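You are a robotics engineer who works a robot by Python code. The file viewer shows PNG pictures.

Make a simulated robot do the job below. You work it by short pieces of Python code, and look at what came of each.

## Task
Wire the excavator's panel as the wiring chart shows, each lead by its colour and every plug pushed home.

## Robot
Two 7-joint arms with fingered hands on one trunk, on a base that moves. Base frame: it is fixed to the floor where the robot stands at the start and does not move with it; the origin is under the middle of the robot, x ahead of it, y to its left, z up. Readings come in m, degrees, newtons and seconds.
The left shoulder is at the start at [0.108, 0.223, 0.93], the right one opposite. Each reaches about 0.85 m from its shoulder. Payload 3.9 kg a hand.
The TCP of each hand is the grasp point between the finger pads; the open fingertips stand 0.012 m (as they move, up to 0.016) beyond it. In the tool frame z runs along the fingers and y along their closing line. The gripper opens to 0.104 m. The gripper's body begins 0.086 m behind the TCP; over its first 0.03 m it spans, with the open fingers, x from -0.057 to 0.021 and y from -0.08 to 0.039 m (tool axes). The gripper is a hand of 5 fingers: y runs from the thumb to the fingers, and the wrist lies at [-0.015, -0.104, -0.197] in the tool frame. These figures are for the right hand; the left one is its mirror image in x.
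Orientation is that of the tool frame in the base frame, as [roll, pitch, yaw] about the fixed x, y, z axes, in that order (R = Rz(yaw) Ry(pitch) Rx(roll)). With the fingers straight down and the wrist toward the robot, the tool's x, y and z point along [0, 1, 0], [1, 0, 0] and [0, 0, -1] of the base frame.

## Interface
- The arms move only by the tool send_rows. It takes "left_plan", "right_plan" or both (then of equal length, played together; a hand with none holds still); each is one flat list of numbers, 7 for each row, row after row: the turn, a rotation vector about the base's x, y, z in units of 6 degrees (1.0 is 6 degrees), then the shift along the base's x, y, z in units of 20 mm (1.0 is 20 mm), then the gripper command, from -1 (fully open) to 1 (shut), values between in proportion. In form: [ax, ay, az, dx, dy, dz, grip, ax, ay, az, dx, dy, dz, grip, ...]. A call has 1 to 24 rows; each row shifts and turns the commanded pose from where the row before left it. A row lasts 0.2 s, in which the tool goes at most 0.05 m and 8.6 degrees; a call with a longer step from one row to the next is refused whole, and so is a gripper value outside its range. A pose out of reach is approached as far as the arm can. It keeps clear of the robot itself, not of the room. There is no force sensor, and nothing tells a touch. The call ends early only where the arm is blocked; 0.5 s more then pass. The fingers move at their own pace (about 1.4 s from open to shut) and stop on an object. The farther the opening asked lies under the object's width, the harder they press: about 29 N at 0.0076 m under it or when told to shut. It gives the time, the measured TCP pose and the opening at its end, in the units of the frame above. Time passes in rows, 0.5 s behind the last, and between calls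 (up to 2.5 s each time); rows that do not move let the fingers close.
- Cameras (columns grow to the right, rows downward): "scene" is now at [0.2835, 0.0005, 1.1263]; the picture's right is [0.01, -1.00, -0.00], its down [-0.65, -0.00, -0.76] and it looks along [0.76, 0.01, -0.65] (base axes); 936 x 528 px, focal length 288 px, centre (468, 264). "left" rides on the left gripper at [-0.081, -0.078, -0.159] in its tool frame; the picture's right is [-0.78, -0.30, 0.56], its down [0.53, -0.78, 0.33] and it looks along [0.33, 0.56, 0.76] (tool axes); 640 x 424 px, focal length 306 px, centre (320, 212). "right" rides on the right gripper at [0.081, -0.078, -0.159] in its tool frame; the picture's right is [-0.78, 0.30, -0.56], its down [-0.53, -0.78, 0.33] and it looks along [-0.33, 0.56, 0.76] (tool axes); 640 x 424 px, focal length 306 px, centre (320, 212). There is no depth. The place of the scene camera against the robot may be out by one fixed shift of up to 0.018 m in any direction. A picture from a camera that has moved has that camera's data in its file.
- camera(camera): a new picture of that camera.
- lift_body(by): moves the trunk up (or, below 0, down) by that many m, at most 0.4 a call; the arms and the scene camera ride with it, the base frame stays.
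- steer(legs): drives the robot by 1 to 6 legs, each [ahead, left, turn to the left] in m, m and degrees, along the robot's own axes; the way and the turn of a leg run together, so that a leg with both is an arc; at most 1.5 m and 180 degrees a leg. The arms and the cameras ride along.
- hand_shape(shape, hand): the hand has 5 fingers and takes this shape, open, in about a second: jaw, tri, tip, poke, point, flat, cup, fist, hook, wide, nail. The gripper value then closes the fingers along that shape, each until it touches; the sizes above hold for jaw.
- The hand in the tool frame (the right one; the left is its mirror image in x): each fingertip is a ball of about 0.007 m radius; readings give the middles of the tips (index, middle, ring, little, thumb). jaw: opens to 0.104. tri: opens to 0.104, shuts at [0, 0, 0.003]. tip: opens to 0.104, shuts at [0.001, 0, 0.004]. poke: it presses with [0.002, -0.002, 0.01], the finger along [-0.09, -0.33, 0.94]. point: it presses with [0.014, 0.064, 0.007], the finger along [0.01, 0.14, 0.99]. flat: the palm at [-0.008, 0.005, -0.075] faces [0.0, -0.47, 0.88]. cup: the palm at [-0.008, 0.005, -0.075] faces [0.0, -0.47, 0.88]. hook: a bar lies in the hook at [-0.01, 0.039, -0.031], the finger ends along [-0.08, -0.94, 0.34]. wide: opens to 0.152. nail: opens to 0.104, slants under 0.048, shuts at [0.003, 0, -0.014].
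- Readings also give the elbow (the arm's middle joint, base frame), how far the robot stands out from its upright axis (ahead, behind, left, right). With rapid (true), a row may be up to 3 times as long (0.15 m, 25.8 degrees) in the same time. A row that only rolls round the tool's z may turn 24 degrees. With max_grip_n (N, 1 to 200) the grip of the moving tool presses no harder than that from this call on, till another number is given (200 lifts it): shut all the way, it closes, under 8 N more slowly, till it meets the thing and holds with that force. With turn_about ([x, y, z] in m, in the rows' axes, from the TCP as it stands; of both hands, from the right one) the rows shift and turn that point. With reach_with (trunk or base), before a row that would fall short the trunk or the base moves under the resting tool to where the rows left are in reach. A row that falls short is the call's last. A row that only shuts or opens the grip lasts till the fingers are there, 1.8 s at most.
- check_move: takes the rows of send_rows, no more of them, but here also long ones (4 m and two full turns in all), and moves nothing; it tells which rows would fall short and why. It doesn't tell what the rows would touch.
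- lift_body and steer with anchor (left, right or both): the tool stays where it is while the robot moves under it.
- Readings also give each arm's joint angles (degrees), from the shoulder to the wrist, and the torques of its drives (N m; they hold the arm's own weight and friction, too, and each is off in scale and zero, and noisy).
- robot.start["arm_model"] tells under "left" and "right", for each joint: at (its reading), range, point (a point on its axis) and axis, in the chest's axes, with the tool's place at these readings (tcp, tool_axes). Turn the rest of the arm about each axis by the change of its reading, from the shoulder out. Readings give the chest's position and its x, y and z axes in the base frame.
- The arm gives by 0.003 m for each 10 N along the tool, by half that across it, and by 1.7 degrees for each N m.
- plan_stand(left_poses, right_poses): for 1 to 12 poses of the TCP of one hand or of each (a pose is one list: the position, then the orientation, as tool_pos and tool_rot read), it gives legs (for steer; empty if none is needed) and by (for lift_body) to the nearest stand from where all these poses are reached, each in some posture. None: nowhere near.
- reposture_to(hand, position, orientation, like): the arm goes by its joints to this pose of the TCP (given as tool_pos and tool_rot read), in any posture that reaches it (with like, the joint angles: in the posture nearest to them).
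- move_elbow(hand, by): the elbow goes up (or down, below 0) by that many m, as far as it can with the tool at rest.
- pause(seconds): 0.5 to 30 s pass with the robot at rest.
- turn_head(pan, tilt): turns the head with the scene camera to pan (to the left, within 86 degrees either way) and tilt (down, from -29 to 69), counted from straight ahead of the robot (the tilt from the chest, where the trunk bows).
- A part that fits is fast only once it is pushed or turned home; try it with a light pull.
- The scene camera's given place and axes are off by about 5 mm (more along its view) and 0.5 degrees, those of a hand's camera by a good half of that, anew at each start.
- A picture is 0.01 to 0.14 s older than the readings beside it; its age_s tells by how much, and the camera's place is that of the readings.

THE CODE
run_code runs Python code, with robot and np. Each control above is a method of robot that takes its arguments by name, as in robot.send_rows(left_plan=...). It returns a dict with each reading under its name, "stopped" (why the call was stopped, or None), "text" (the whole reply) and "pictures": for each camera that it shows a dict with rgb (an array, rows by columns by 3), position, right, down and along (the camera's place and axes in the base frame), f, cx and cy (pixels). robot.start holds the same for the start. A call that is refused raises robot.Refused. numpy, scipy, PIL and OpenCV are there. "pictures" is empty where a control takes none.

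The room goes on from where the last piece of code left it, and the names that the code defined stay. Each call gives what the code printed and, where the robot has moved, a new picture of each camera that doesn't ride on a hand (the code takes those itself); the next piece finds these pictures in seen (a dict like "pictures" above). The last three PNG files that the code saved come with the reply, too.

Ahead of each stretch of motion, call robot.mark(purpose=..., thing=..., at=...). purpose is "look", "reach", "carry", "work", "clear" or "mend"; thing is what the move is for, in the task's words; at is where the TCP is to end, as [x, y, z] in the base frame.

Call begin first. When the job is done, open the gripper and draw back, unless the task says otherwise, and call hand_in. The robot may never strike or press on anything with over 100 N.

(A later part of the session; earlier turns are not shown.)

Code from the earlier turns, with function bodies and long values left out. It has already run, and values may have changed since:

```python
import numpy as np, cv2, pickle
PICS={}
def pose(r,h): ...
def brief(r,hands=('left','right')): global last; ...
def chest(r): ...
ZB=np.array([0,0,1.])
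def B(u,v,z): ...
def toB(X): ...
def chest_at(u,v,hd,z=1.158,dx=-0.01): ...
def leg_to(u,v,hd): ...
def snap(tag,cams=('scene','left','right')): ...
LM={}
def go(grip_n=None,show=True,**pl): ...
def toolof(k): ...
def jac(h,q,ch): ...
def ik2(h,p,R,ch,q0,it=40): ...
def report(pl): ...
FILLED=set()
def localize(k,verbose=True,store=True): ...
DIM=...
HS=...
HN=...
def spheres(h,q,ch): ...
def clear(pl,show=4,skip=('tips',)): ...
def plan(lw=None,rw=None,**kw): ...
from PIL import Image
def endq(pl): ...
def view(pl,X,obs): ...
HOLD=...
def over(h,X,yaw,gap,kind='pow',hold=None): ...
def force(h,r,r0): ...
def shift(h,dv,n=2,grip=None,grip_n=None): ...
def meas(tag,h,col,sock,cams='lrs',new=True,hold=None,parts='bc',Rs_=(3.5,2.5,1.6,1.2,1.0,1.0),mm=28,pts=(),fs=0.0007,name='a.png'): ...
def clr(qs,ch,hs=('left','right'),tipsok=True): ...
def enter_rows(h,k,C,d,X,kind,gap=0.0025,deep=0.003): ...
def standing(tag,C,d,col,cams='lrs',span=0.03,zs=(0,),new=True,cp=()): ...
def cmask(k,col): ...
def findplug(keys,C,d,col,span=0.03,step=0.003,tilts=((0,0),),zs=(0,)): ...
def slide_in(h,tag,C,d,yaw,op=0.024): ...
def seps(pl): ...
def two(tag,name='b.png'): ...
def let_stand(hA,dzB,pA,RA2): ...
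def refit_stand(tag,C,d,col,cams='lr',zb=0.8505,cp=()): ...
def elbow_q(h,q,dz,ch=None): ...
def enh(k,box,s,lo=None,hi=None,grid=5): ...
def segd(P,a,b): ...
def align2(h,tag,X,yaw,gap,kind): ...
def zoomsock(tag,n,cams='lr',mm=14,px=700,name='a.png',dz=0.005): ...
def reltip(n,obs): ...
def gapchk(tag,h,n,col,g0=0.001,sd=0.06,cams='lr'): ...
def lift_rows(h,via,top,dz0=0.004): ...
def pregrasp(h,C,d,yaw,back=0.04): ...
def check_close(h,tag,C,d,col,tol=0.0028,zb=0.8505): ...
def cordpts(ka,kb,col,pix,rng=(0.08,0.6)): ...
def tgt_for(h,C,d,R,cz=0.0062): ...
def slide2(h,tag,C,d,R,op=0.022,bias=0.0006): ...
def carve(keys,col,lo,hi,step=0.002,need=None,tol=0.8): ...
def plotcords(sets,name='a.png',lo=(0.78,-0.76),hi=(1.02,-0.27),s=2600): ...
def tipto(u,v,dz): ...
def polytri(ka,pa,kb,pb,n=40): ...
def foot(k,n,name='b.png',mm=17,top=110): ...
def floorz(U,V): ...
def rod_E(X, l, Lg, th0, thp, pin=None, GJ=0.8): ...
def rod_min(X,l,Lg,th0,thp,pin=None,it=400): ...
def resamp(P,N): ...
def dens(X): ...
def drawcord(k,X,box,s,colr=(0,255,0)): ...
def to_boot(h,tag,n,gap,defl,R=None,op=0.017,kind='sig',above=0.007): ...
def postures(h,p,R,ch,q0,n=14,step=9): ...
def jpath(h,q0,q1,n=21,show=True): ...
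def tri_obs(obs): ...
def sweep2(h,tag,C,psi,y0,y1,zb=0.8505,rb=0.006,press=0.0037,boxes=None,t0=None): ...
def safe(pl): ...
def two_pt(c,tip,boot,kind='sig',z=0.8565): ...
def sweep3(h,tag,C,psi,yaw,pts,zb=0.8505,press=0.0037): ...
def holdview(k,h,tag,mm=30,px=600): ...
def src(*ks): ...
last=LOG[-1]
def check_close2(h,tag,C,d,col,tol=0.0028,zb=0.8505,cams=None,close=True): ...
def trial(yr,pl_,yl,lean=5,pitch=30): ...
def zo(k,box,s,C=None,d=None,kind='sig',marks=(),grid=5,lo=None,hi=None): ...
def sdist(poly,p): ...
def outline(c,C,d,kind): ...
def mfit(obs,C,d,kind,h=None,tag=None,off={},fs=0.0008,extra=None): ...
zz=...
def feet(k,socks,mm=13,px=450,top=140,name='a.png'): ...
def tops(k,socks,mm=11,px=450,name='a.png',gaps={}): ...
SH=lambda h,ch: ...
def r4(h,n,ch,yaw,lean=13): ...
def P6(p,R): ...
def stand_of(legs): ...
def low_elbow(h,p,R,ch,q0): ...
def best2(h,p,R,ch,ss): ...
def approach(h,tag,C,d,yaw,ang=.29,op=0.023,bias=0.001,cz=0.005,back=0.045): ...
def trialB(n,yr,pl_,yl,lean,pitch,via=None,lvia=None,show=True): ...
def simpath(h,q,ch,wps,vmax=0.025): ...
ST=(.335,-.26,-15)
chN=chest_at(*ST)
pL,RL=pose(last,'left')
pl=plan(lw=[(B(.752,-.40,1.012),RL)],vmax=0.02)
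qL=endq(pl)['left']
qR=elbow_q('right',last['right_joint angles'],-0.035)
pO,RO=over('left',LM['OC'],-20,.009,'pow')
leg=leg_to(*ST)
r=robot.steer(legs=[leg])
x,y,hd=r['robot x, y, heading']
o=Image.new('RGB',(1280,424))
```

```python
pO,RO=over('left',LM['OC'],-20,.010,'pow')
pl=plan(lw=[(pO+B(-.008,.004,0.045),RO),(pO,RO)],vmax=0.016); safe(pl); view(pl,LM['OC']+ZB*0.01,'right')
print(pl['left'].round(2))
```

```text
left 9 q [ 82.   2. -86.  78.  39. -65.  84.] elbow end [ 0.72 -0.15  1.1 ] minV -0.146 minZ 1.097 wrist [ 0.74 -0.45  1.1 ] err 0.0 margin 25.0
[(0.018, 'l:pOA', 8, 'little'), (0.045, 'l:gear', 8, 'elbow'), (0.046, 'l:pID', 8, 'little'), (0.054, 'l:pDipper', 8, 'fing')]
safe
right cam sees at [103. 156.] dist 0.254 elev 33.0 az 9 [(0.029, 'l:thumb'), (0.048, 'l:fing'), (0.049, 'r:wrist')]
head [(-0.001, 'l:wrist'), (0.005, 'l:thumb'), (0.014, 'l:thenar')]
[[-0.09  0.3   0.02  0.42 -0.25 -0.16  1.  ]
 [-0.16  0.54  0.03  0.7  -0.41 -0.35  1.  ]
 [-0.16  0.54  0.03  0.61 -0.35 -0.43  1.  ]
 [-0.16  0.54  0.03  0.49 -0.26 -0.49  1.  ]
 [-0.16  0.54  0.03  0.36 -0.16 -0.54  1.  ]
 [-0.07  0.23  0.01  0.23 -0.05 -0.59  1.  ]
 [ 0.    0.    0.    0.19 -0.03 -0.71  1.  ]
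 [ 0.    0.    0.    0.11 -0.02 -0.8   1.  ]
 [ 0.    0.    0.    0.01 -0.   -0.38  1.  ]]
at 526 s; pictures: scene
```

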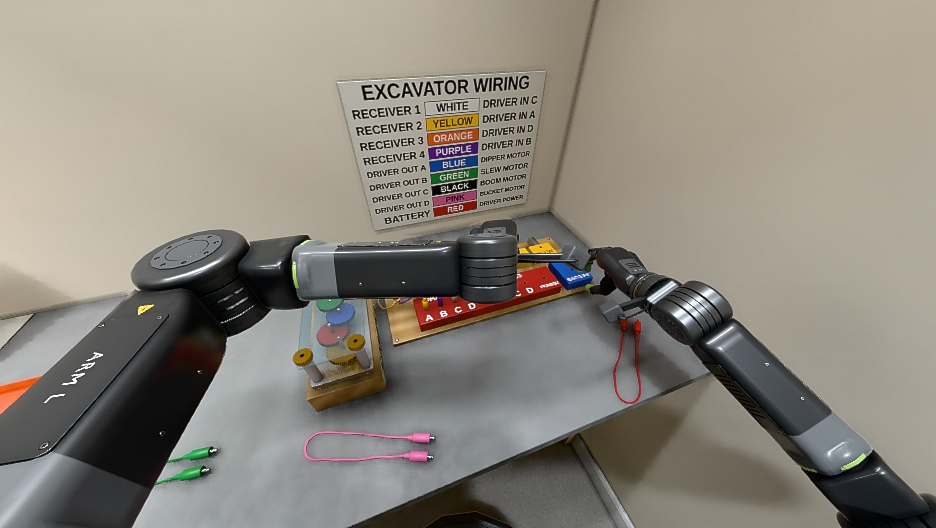

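```python
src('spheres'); print(HN); 
try: print(HS)
except Exception as e: print(e)
for yaw in (-10,-20,-30):
    p,R=over('left',LM['OC'],yaw,-.009,'pow'); q,e,P=ik2('left',p,R,chest(last),endq(pl)['left']); X,rr=spheres('left',q,chest(last))
    print(yaw,q.round(),[(HN[i],(toB(X[i])-[0,0,.8866]).round(3).tolist(),rr[i]) for i in range(len(HN)) if HN[i] in('little','ring','fing','elbow')])
```

```text
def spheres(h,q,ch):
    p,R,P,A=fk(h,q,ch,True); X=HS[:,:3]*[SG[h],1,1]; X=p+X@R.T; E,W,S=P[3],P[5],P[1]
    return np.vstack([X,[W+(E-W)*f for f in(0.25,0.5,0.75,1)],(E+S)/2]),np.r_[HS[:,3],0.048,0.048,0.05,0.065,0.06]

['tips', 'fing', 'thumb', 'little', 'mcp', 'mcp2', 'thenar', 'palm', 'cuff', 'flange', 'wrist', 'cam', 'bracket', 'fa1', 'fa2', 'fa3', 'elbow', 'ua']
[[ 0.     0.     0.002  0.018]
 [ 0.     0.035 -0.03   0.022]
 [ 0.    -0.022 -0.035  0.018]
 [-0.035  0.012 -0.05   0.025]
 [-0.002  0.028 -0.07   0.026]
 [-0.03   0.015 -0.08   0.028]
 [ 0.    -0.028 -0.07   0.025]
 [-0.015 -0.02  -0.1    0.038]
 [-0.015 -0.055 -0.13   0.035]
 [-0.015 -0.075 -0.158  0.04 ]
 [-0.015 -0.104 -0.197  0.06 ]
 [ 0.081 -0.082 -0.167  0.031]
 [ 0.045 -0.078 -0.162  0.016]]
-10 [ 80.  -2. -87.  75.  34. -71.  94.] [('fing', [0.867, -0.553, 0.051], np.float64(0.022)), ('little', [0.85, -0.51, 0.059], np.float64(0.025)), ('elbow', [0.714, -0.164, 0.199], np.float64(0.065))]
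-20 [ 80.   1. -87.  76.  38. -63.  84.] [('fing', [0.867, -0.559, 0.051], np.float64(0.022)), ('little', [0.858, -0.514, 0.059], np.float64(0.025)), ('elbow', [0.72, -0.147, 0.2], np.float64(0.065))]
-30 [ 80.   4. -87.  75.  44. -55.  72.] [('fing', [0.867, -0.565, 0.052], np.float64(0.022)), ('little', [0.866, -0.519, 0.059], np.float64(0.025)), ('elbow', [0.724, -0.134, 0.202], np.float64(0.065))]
at 526 s; pictures: none, as the robot has not moved
```

```python
pO,RO=over('left',LM['OC'],-24,.010,'pow')
pl=plan(lw=[(pO+B(-.008,.0,0.045),RO),(pO,RO)],vmax=0.016)
if safe(pl):
    r=go(**pl)
    C,d,hd=meas('199','left','black','OC',name=None); zz('199',C,d,'pow',[LM['OC']])
```

```text
left 9 q [ 82.   3. -86.  77.  42. -62.  79.] elbow end [ 0.72 -0.14  1.1 ] minV -0.142 minZ 1.098 wrist [ 0.75 -0.44  1.1 ] err 0.0 margin 26.0
[(0.019, 'l:pOA', 8, 'little'), (0.046, 'l:gear', 8, 'elbow'), (0.048, 'l:pID', 8, 'little'), (0.054, 'l:pDipper', 8, 'fing')]
safe
t 531.3 stopped None base [0.3949, -0.1463, 2.2] chest [0.3825, -0.1508, 1.1597]
  left [0.9649, -0.2803, 0.9241] [173.3, 15.9, 81.6] open 0.0025 q [81.4, 2.9, -85.3, 77.4, 41.2, -61.9, 78.7] elbow [0.7376, 0.0843, 1.0937]
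l199 7 marks rms 0.17 pn [0.4 0.1 0.8] [0.01 0.01 0.03]
r199 7 marks rms 0.1 pn [-0.3  0.1 -0.5] [0.02 0.02 0.07]
s199 8 marks rms 0.11 pn [ 0.3 -0.1 -0.2] [ 0.01 -0.01 -0.01]
predicted tip-socket mm [ 2.2 -0.1 10. ] d [-0.002 -0.002 -0.999]
fit n [19, 19, 14] rms 0.74 C [ 0.8367 -0.5599  0.9176] d [-0.04  -0.107 -0.993] sd mm [0.24 0.1  0.24] deg [0.6 1.1]
in tool [-0.002   0.0003  0.0077] [ 0.161 -0.101  0.982] finger dist [12.2 11.7 12.7]
tip-socket mm [ 1.9 -4.7  9. ] centre-socket [ 2.8 -2.3 31.1]
at 532 s; pictures: scene, a.png
```

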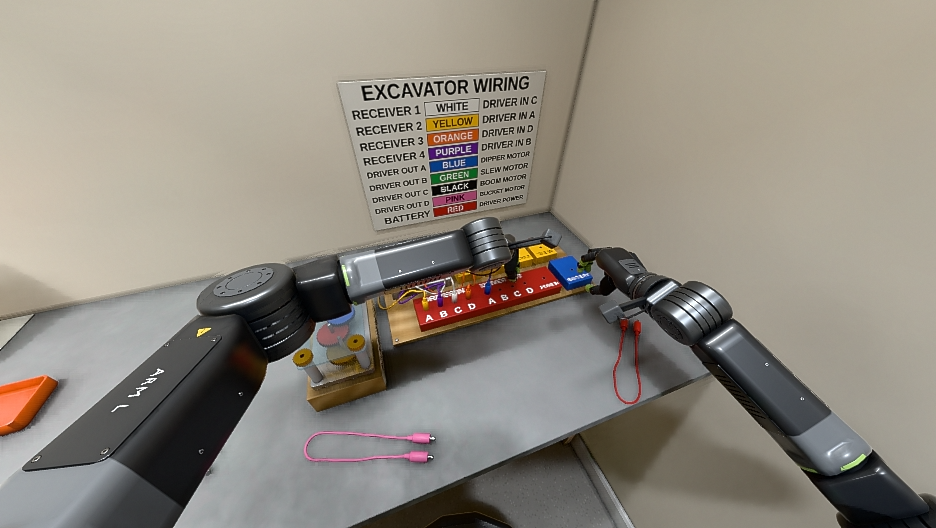

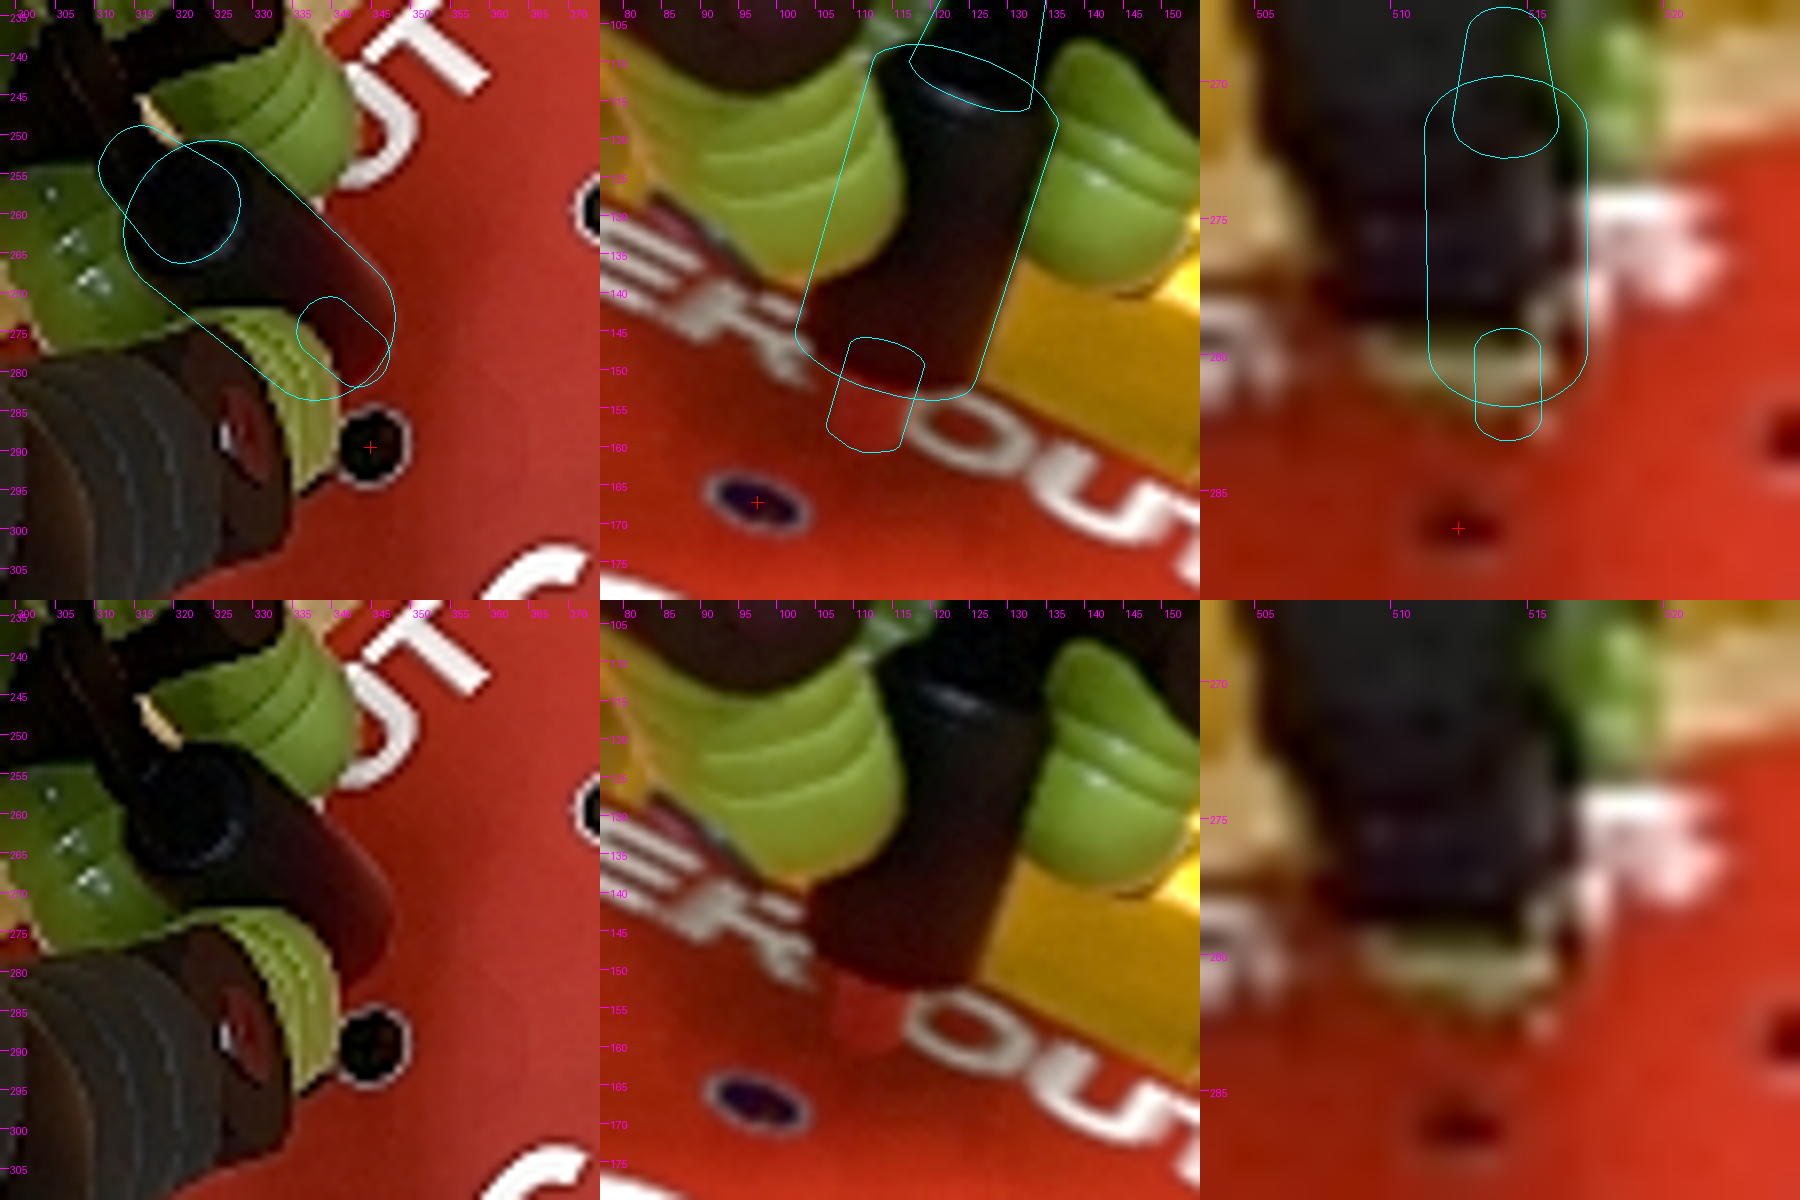

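```python
print(last['left_fingertips'])
obs=[('r199','b',[(134,119),(131.6,128),(129,138),(126.3,147.5),(122,152.5),(116,152.3),(110,150),(104.3,146.5),(104,142)]),('r199','p',[(107.2,154),(106.8,157),(111,160.5),(116,159)]),
     ('l199','b',[(330,253.3),(336,258.5),(342,264.3),(346.5,269),(347.8,274),(346,279),(343,282),(313.8,262),(315.5,267.5),(319,271),(323,250.8)])]
C2,d2=mfit(obs,C,d,'pow','left','199')
L=DIM['pow']['lb']/2+DIM['pow']['lp']
print(((toB(C2+d2*L)-toB(LM['OC']))*1000).round(1),((toB(C2)-toB(LM['OC']))*1000).round(1))
zz('199',C2,d2,'pow',[LM['OC']],cams='lr',mm=20,px=750)
```

```text
[[-0.0098, 0.0106, 0.0046], [0.0087, 0.0038, 0.0032], [0.0245, -0.0046, -0.0664], [0.0374, -0.0061, -0.0702], [0.0008, -0.0115, 0.0026]]
rms 1.02 sd [0.27 0.12 0.28 0.01 0.02] d [-0.026 -0.121 -0.992]
in tool [-0.0022 -0.0004  0.0065] [ 0.155 -0.083  0.984] fd [12.9 12.  11.9]
[ 1.5 -4.6 10.2] [ 2.1 -1.9 32.3]
at 532 s; pictures: a.png
```

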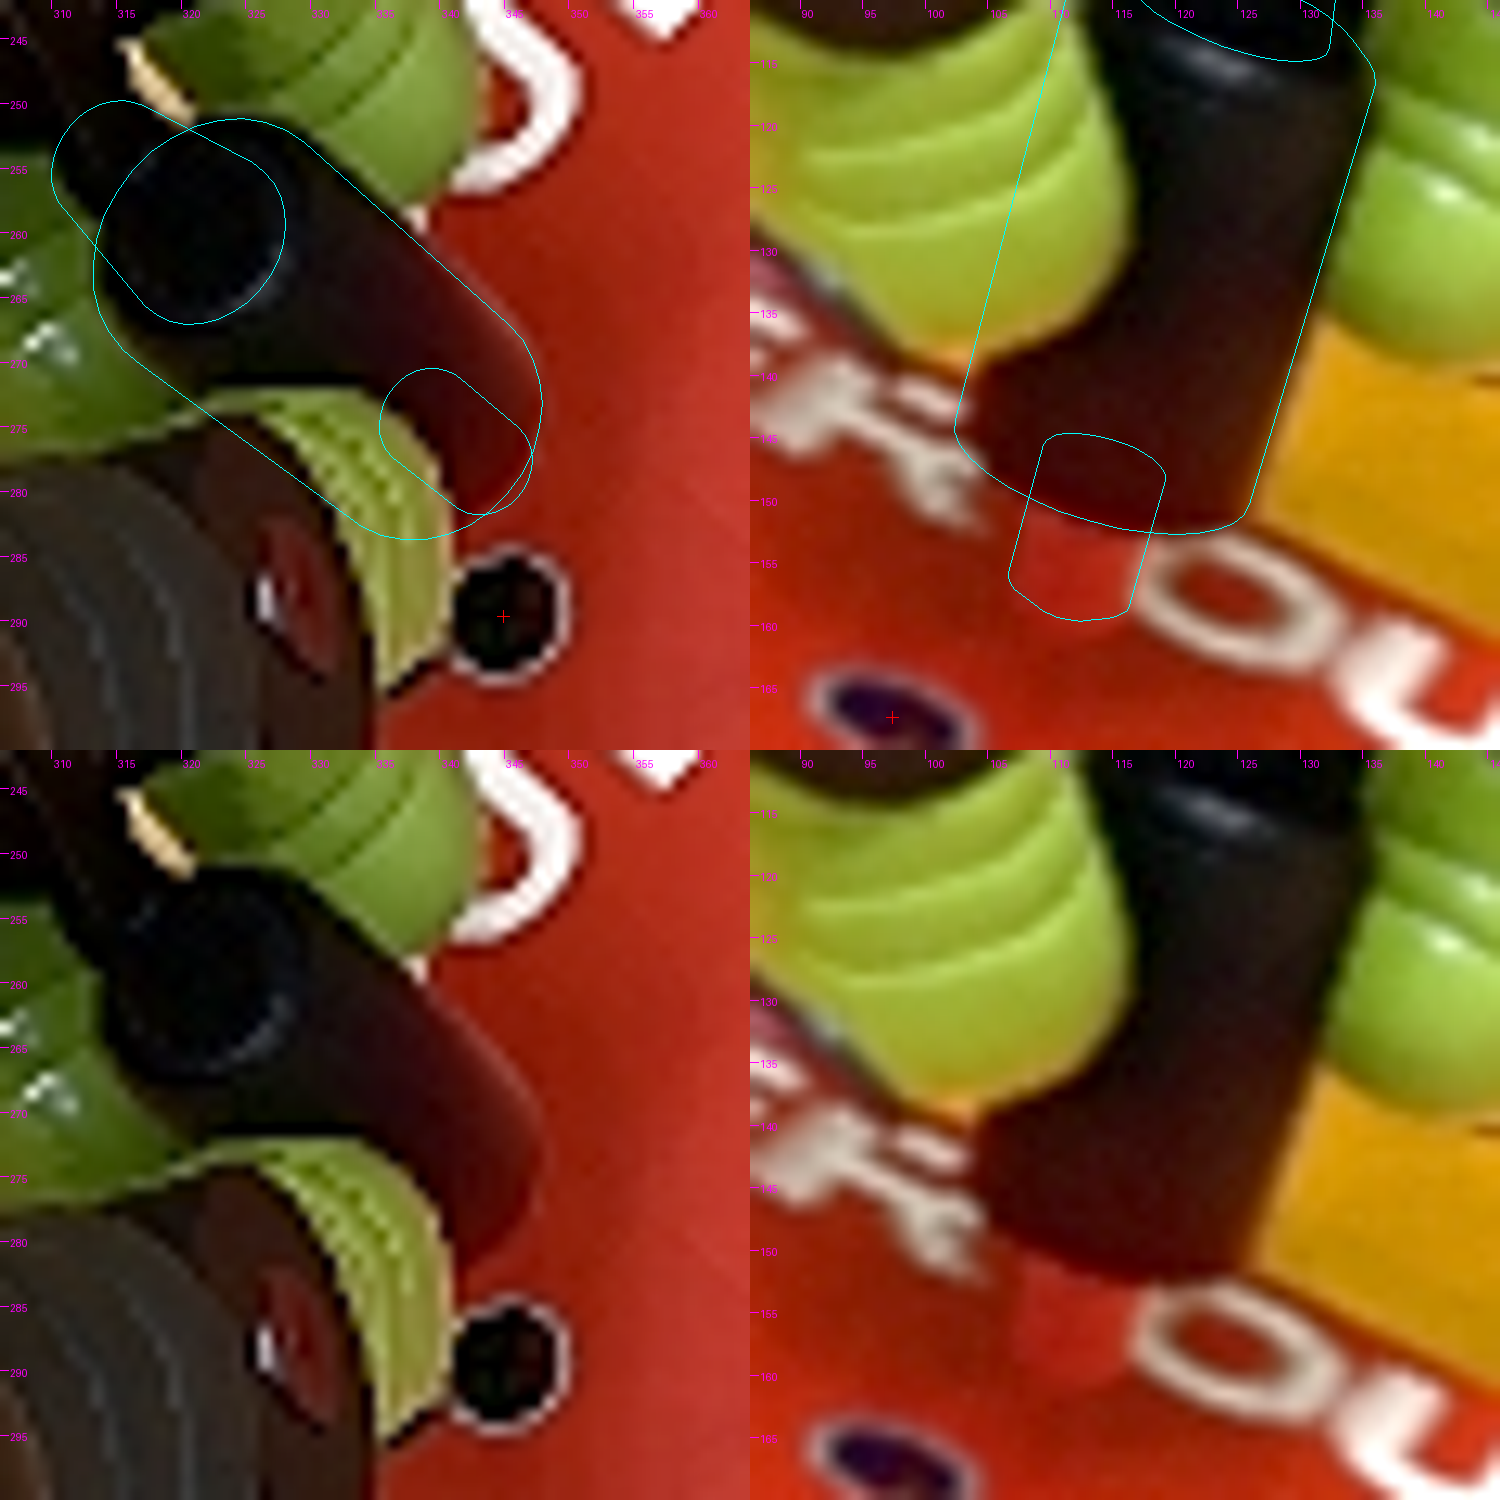

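```python
Cm=(C+C2)/2; dm=(d+d2)/np.linalg.norm(d+d2)
rows,pn=enter_rows('left','199',Cm,dm,LM['OC'],'pow',gap=.0025,deep=.0035)
pl=dict(left=rows); report(pl); clear(pl)
pT,RT=toolof('l199'); HOLD['left']=(RT.T@(Cm-pT),RT.T@dm)
if safe(pl):
    robot.mark(purpose='work',thing='push the black plug into DRIVER OUT C',at=[float(x) for x in pn-ZB*0.012])
    r0=last; r=go(**pl); print(force('left',r,r0),r['left_fingertips'])
    FILLED.add('OC')
    C,d,hd=meas('200','left','black','OC',name=None); zz('200',C,d,'pow',[LM['OC']],cams='lr',mm=20,px=750)
```

```text
turn 6.8 shift mm [-2.6  1.4 -6.5]
left 6 q [ 83.  -0. -88.  74.  42. -66.  76.] elbow end [ 0.72 -0.16  1.1 ] minV -0.159 minZ 1.098 wrist [ 0.74 -0.46  1.09] err 0.0 margin 23.0
[(0.013, 'l:pOA', 5, 'little'), (0.046, 'l:gear', 0, 'elbow'), (0.047, 'l:pID', 5, 'little'), (0.052, 'l:pDipper', 5, 'fing')]
safe
t 536.6 stopped None base [0.3949, -0.1463, 2.2] chest [0.382, -0.1506, 1.1598]
  left [0.962, -0.2791, 0.9127] [174.6, 8.9, 81.9] open 0.0009 q [82.6, -0.8, -87.3, 74.1, 41.7, -66.5, 75.9] elbow [0.7362, 0.0649, 1.1014]
(array([-1.7,  4.1,  4.3]), array([-1.33, -1.12, -1.1 , -0.86,  0.37, -0.16, -0.04])) [[-0.0097, 0.0098, 0.0063], [0.0095, 0.0013, 0.0022], [0.0245, -0.0046, -0.0664], [0.0374, -0.0061, -0.0702], [0.0001, -0.0104, 0.0023]]
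l200 5 marks rms 0.15 pn [ 0.5  0.1 -0.5] [0.03 0.04 0.11]
r200 6 marks rms 0.11 pn [-0.3  0.1 -0.4] [0.03 0.02 0.08]
s200 5 marks rms 0.11 pn [ 0.3 -0.1 -0.1] [ 0.01 -0.01 -0.  ]
predicted tip-socket mm [-0.2 -0.7 -1.6] d [ 0.003  0.003 -1.   ]
fit n [17, 10, 5] rms 0.77 C [ 0.8344 -0.5587  0.9057] d [-0.083  0.092 -0.992] sd mm [0.3  0.12 0.39] deg [0.8 0.7]
in tool [-0.0019  0.0007  0.0087] [ 0.2   -0.206  0.958] finger dist [10.8 12.5 12.5]
tip-socket mm [-1.4  0.9 -2.9] centre-socket [ 0.5 -1.1 19.1]
at 537 s; pictures: scene, a.png
```

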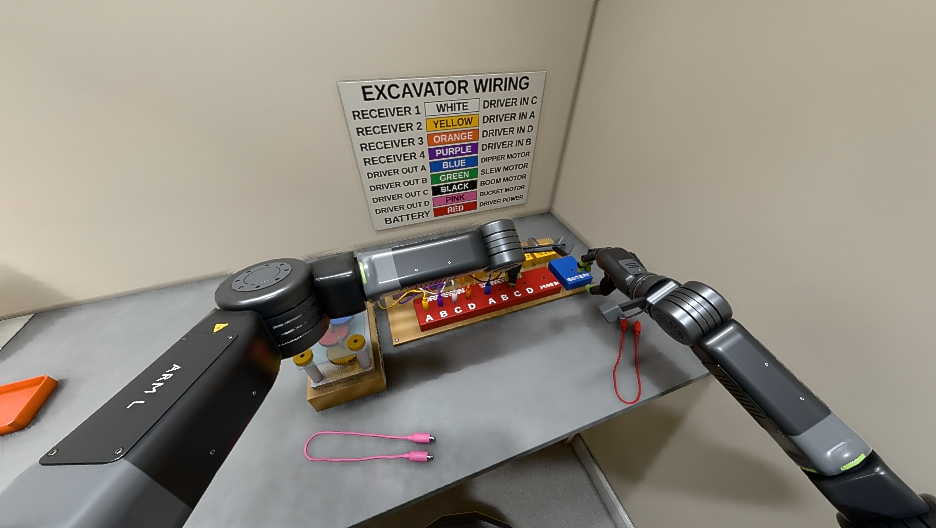

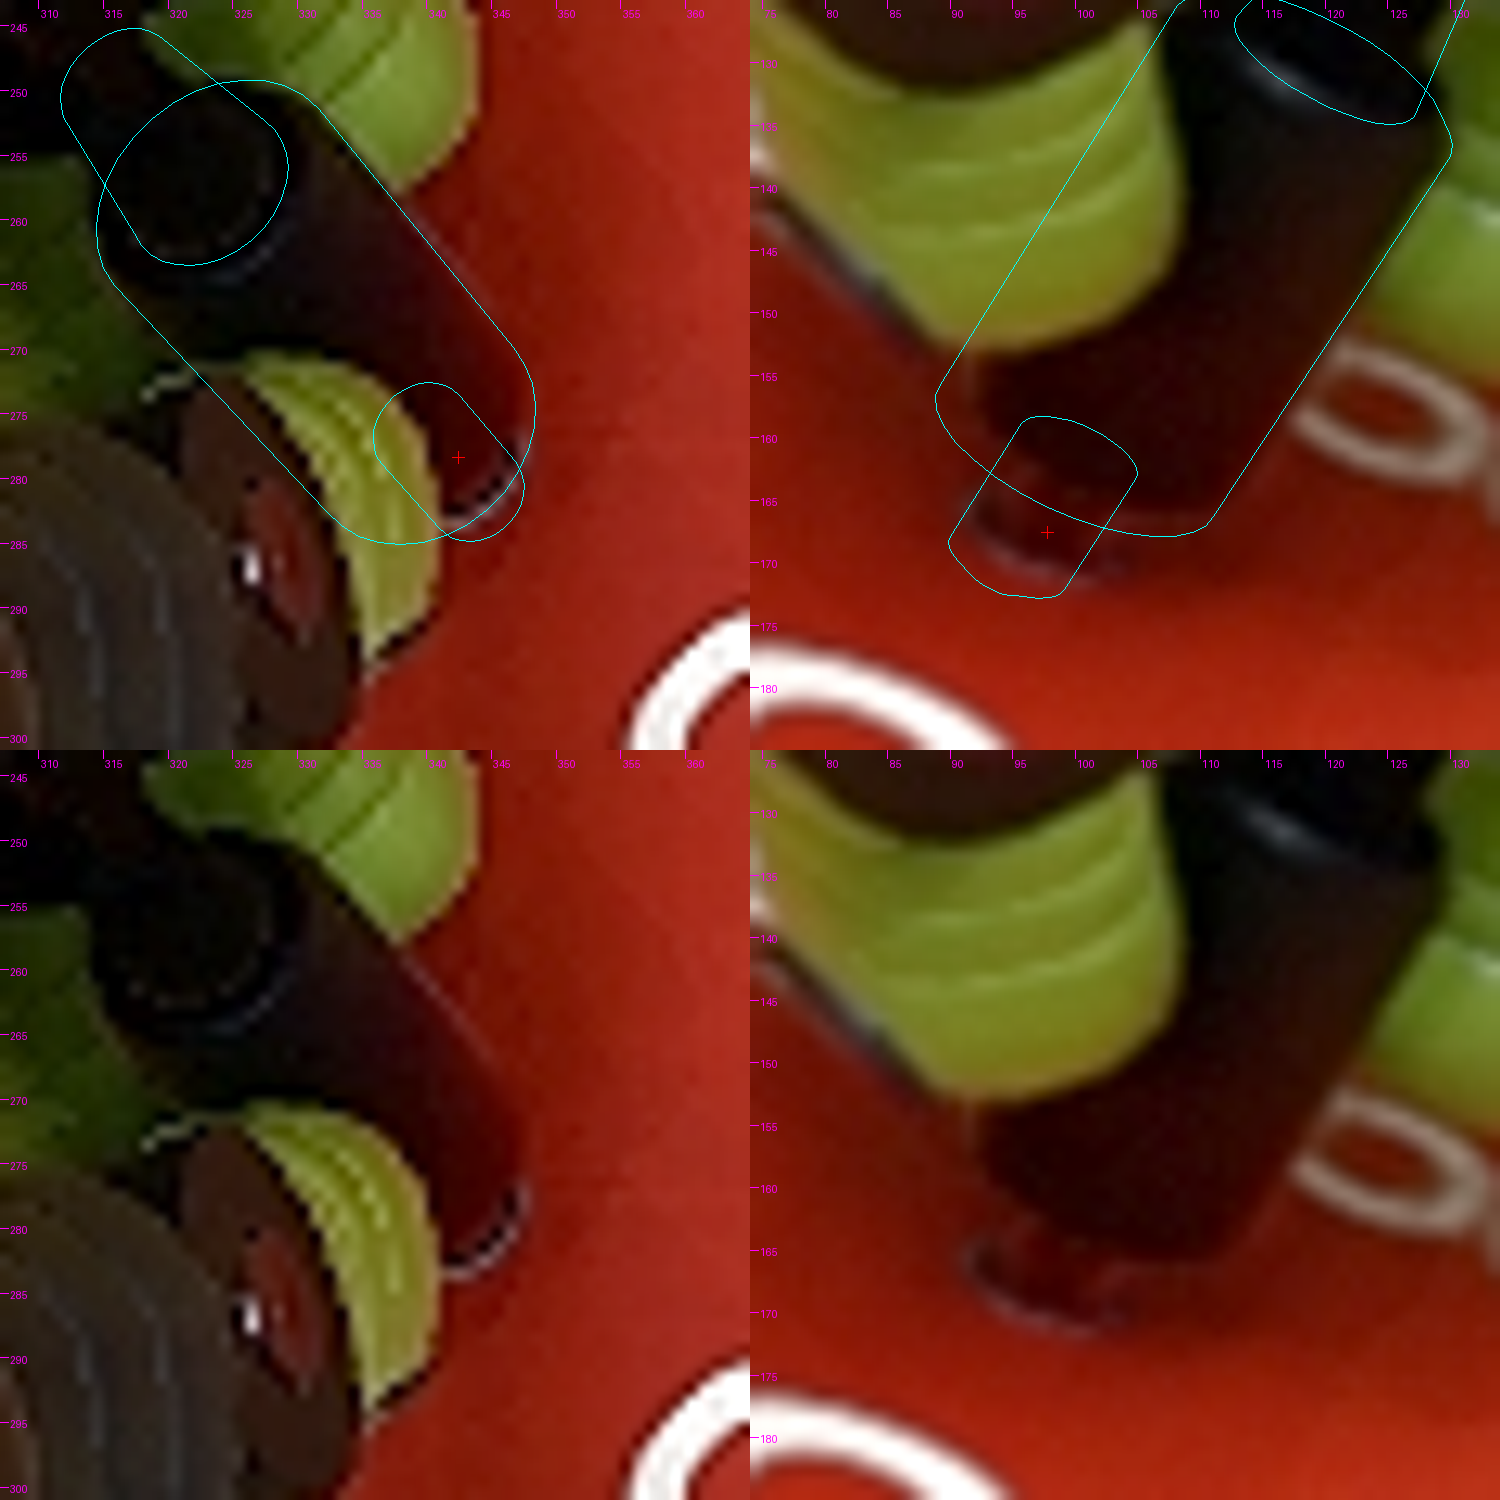

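```python
o=Image.new('RGB',(1600,800))
o.paste(zo('r200',(80,120,135,175),800/55,lo=0,hi=110,marks=[LM['OC']]),(0,0)); o.paste(zo('l200',(305,240,355,290),16,lo=0,hi=110,marks=[LM['OC']]),(800,0)); o.save('a.png')
```

```text
at 537 s; pictures: a.png
```

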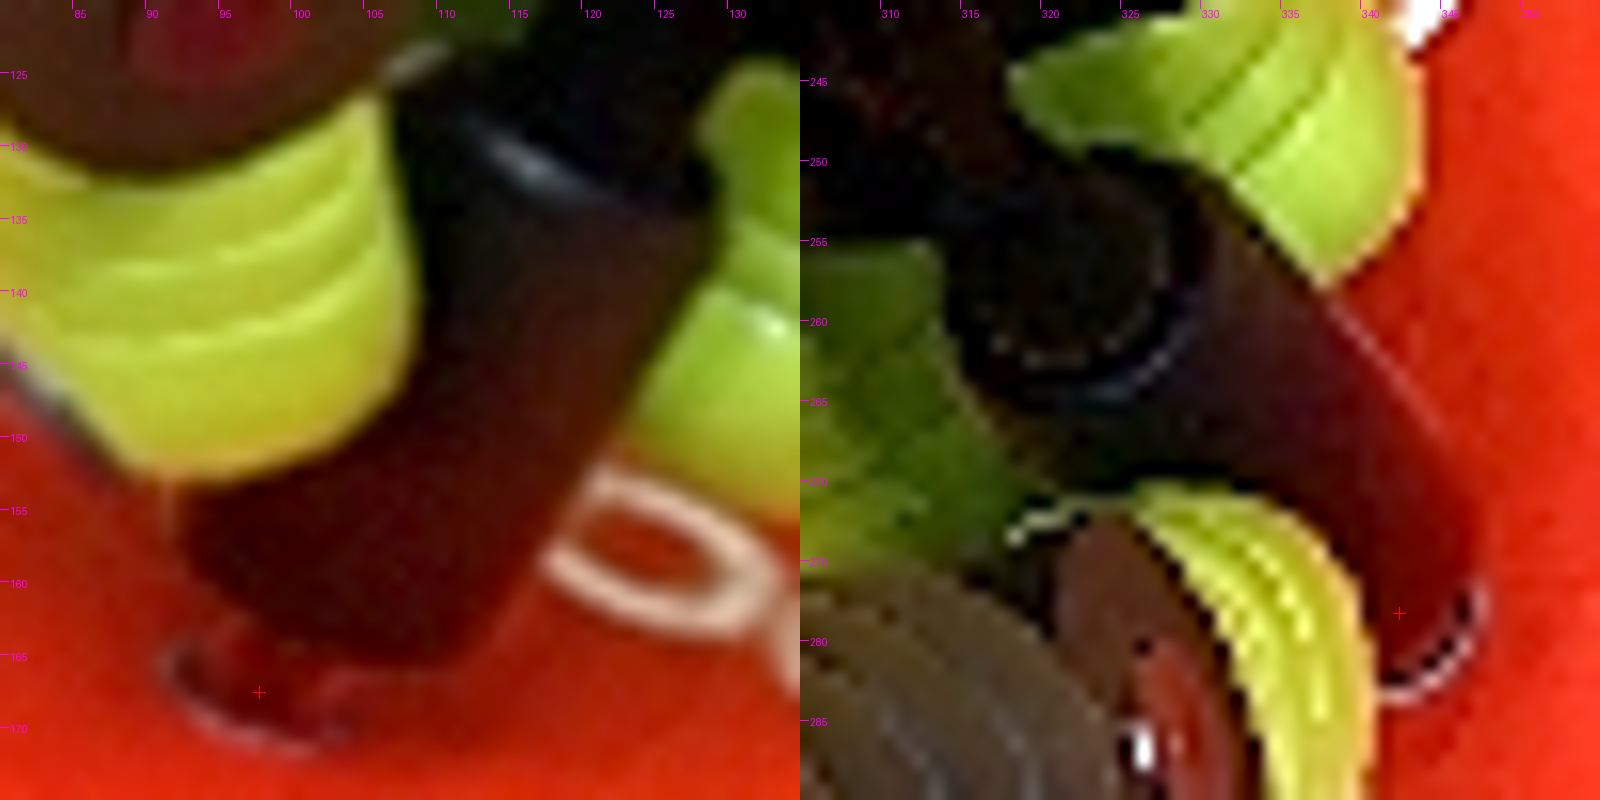

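```python
obs=[('r200','b',[(129.3,137),(126,143),(123,148.5),(120,153.5),(117.3,158),(114,163),(110,166),(105,166),(99,164),(94,160.5),(91.5,156)]),('r200','p',[(95.3,164.5),(102.3,168)]),
     ('l200','b',[(332,251.8),(337.5,258),(342,263.3),(346,268.5),(347.8,274),(346.8,278),(344,281.5),(313.8,259),(315,264.5),(319,269.5),(325,249)])]
C2,d2=mfit(obs,C,d,'pow','left','200',fs=0.0015)
print(((toB(C2+d2*L)-toB(LM['OC']))*1000).round(1),((toB(C2)-toB(LM['OC']))*1000).round(1))
zz('200',C2,d2,'pow',[LM['OC']],cams='lr',mm=20,px=750)
```

```text
rms 0.7 sd [0.35 0.16 0.37 0.02 0.01] d [-0.027  0.057 -0.998]
in tool [-0.0027  0.0004  0.0067] [ 0.194 -0.141  0.971] fd [11.3 12.9 11.8]
[-0.7 -0.1 -1.1] [-0.1 -1.4 21.1]
at 537 s; pictures: a.png
```

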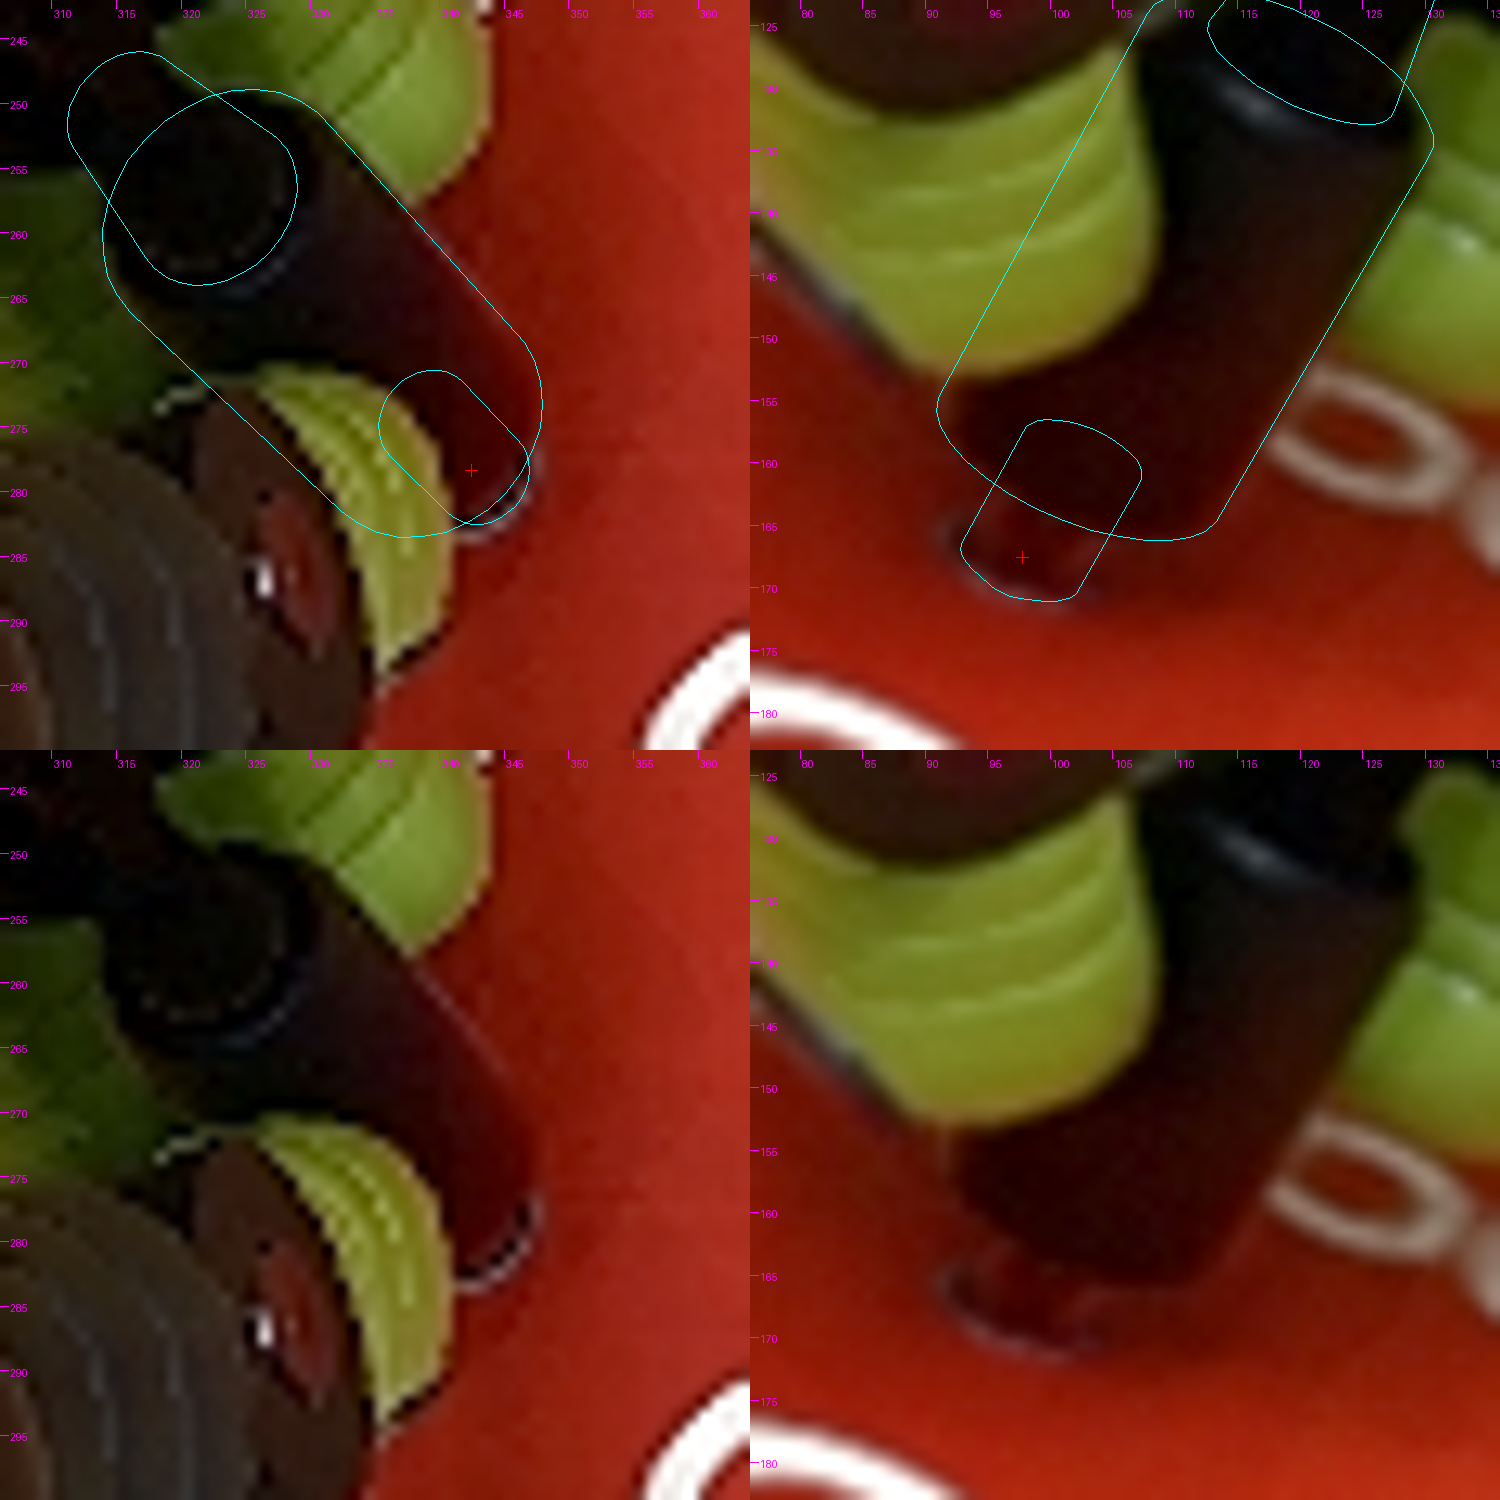

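```python
rA=last
rows=np.zeros((4,7)); rows[:,6]=1
rows[0,3:6]=B(0,.0009,-.0008)/.02; rows[1,3:6]=B(0,.0005,-.0025)/.02; rows[2,3:6]=B(0,0,-.0035)/.02; rows[3,3:6]=B(0,0,-.0032)/.02
r=go(left=rows); print(((toB(pose(r,'left')[0])-toB(pose(rA,'left')[0]))*1000).round(1),force('left',r,rA),r['left_fingertips'])
C,d,hd=meas('201','left','black','OC',name=None); zz('201',C,d,'pow',[LM['OC']],cams='lr',mm=20,px=750)
```

```text
t 537.8 stopped None base [0.3949, -0.1463, 2.2] chest [0.3813, -0.1511, 1.1571]
  left [0.9615, -0.279, 0.9091] [174.2, 9.2, 81.7] open 0.0007 q [82.9, -0.4, -88.5, 74.6, 41.7, -65.5, 77.0] elbow [0.7331, 0.0654, 1.1033]
[-0.4  0.2 -3.6] (array([ 0.5, -2.8,  7.1]), array([-4.29,  1.75, -2.86, -0.35,  0.52, -0.66, -0.1 ])) [[-0.0105, 0.0112, 0.0067], [0.009, -0.0013, 0.0005], [0.0245, -0.0046, -0.0664], [0.0374, -0.0061, -0.0702], [-0.0002, -0.009, 0.0018]]
l201 5 marks rms 0.21 pn [-0.2  0.2  0.2] [0.05 0.06 0.09]
r201 6 marks rms 0.1 pn [ 0.  -0.1 -0.1] [ 0.03  0.02 -0.  ]
s201 6 marks rms 0.14 pn [ 0.3 -0.1 -0.2] [-0.02 -0.02  0.02]
predicted tip-socket mm [-0.9 -0.1 -6.4] d [ 0.006 -0.006 -1.   ]
fit n [13, 6, 7] rms 0.62 C [ 0.8346 -0.5587  0.9022] d [ 0.006  0.092 -0.996] sd mm [0.33 0.14 0.65] deg [0.9 0.9]
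in tool [-0.0023  0.0019  0.0076] [ 0.245 -0.133  0.96 ] finger dist [11.7 13.3 12. ]
tip-socket mm [ 0.8  1.  -6.5] centre-socket [ 0.7 -1.1 15.7]
at 538 s; pictures: scene, a.png
```

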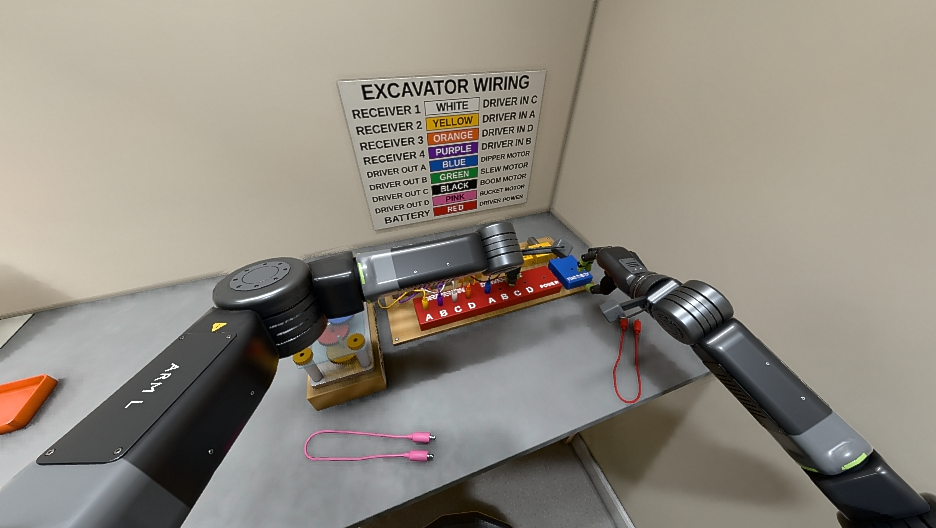

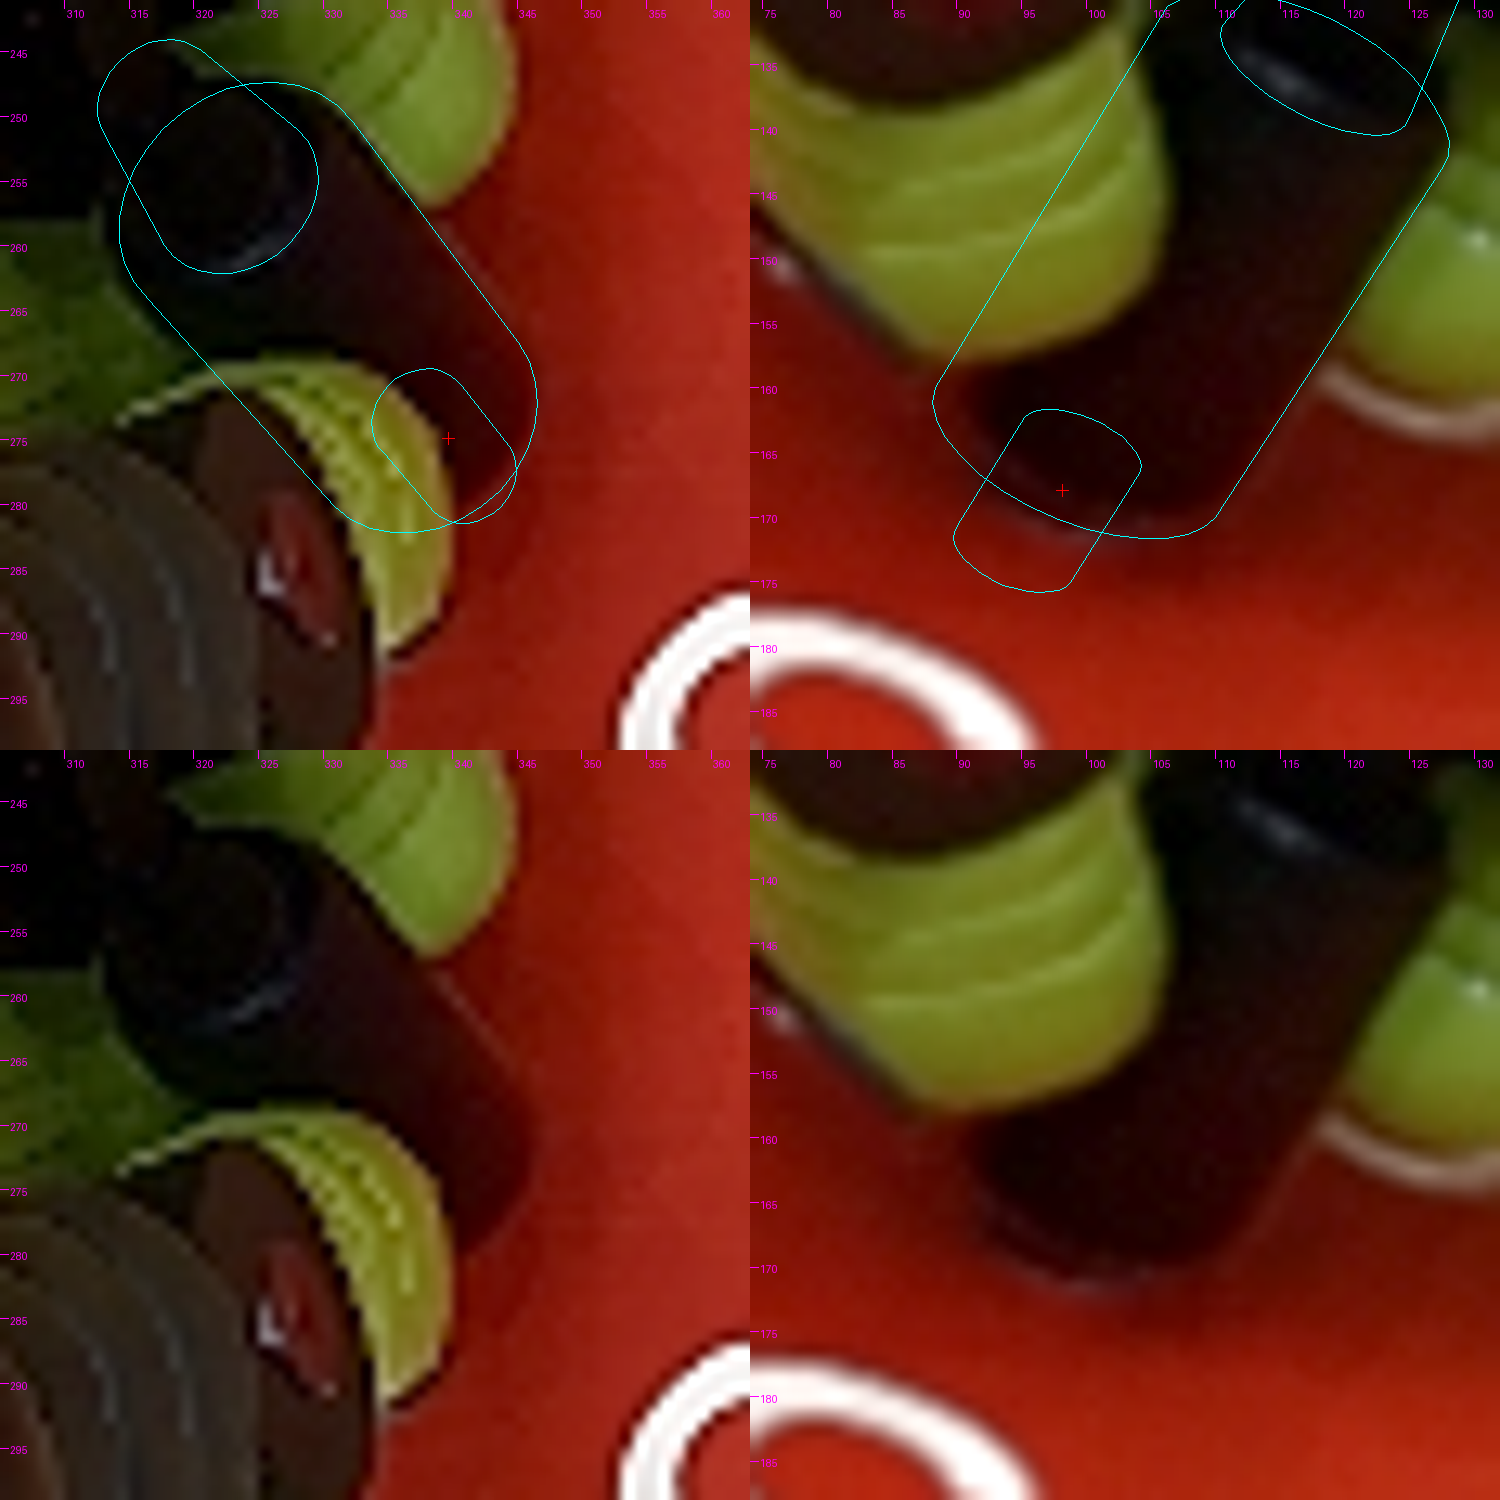

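```python
r=shift('left',B(0,.0008,-.0095),n=3,grip_n=12); print(force('left',r,rA))
snap('202'); 
for c in 'lr': localize(c+'202')
feet('r202',['OC'],top=110,px=600,name='a.png'); tops('l202',['OC'],px=500,name='b.png')
```

```text
t 538.8 stopped None base [0.3948, -0.1463, 2.2] chest [0.3809, -0.1499, 1.1592]
 moved mm [ -1.9  -0.7 -10.1] asked [ 0.   0.8 -9.5] F (array([-2.7,  1.2,  2.1]), array([-0.33,  0.77, -0.52, -1.22, -0.15, -0.32, -0.05])) open 0.0001 [[-0.0122, 0.0097, 0.0061], [0.0103, -0.0015, 0.0009], [0.0024, -0.0081, 0.0021]]
(array([-2.1, -1.6,  9.1]), array([-4.62,  2.52, -3.38, -1.57,  0.37, -0.98, -0.15]))
l202 5 marks rms 0.12 pn [-0.8 -0.6 -0.7] [-0.04  0.14  0.05]
r202 6 marks rms 0.1 pn [-1.  -0.4  0.7] [-0.01  0.    0.01]
at 539 s; pictures: scene, a.png, b.png
```

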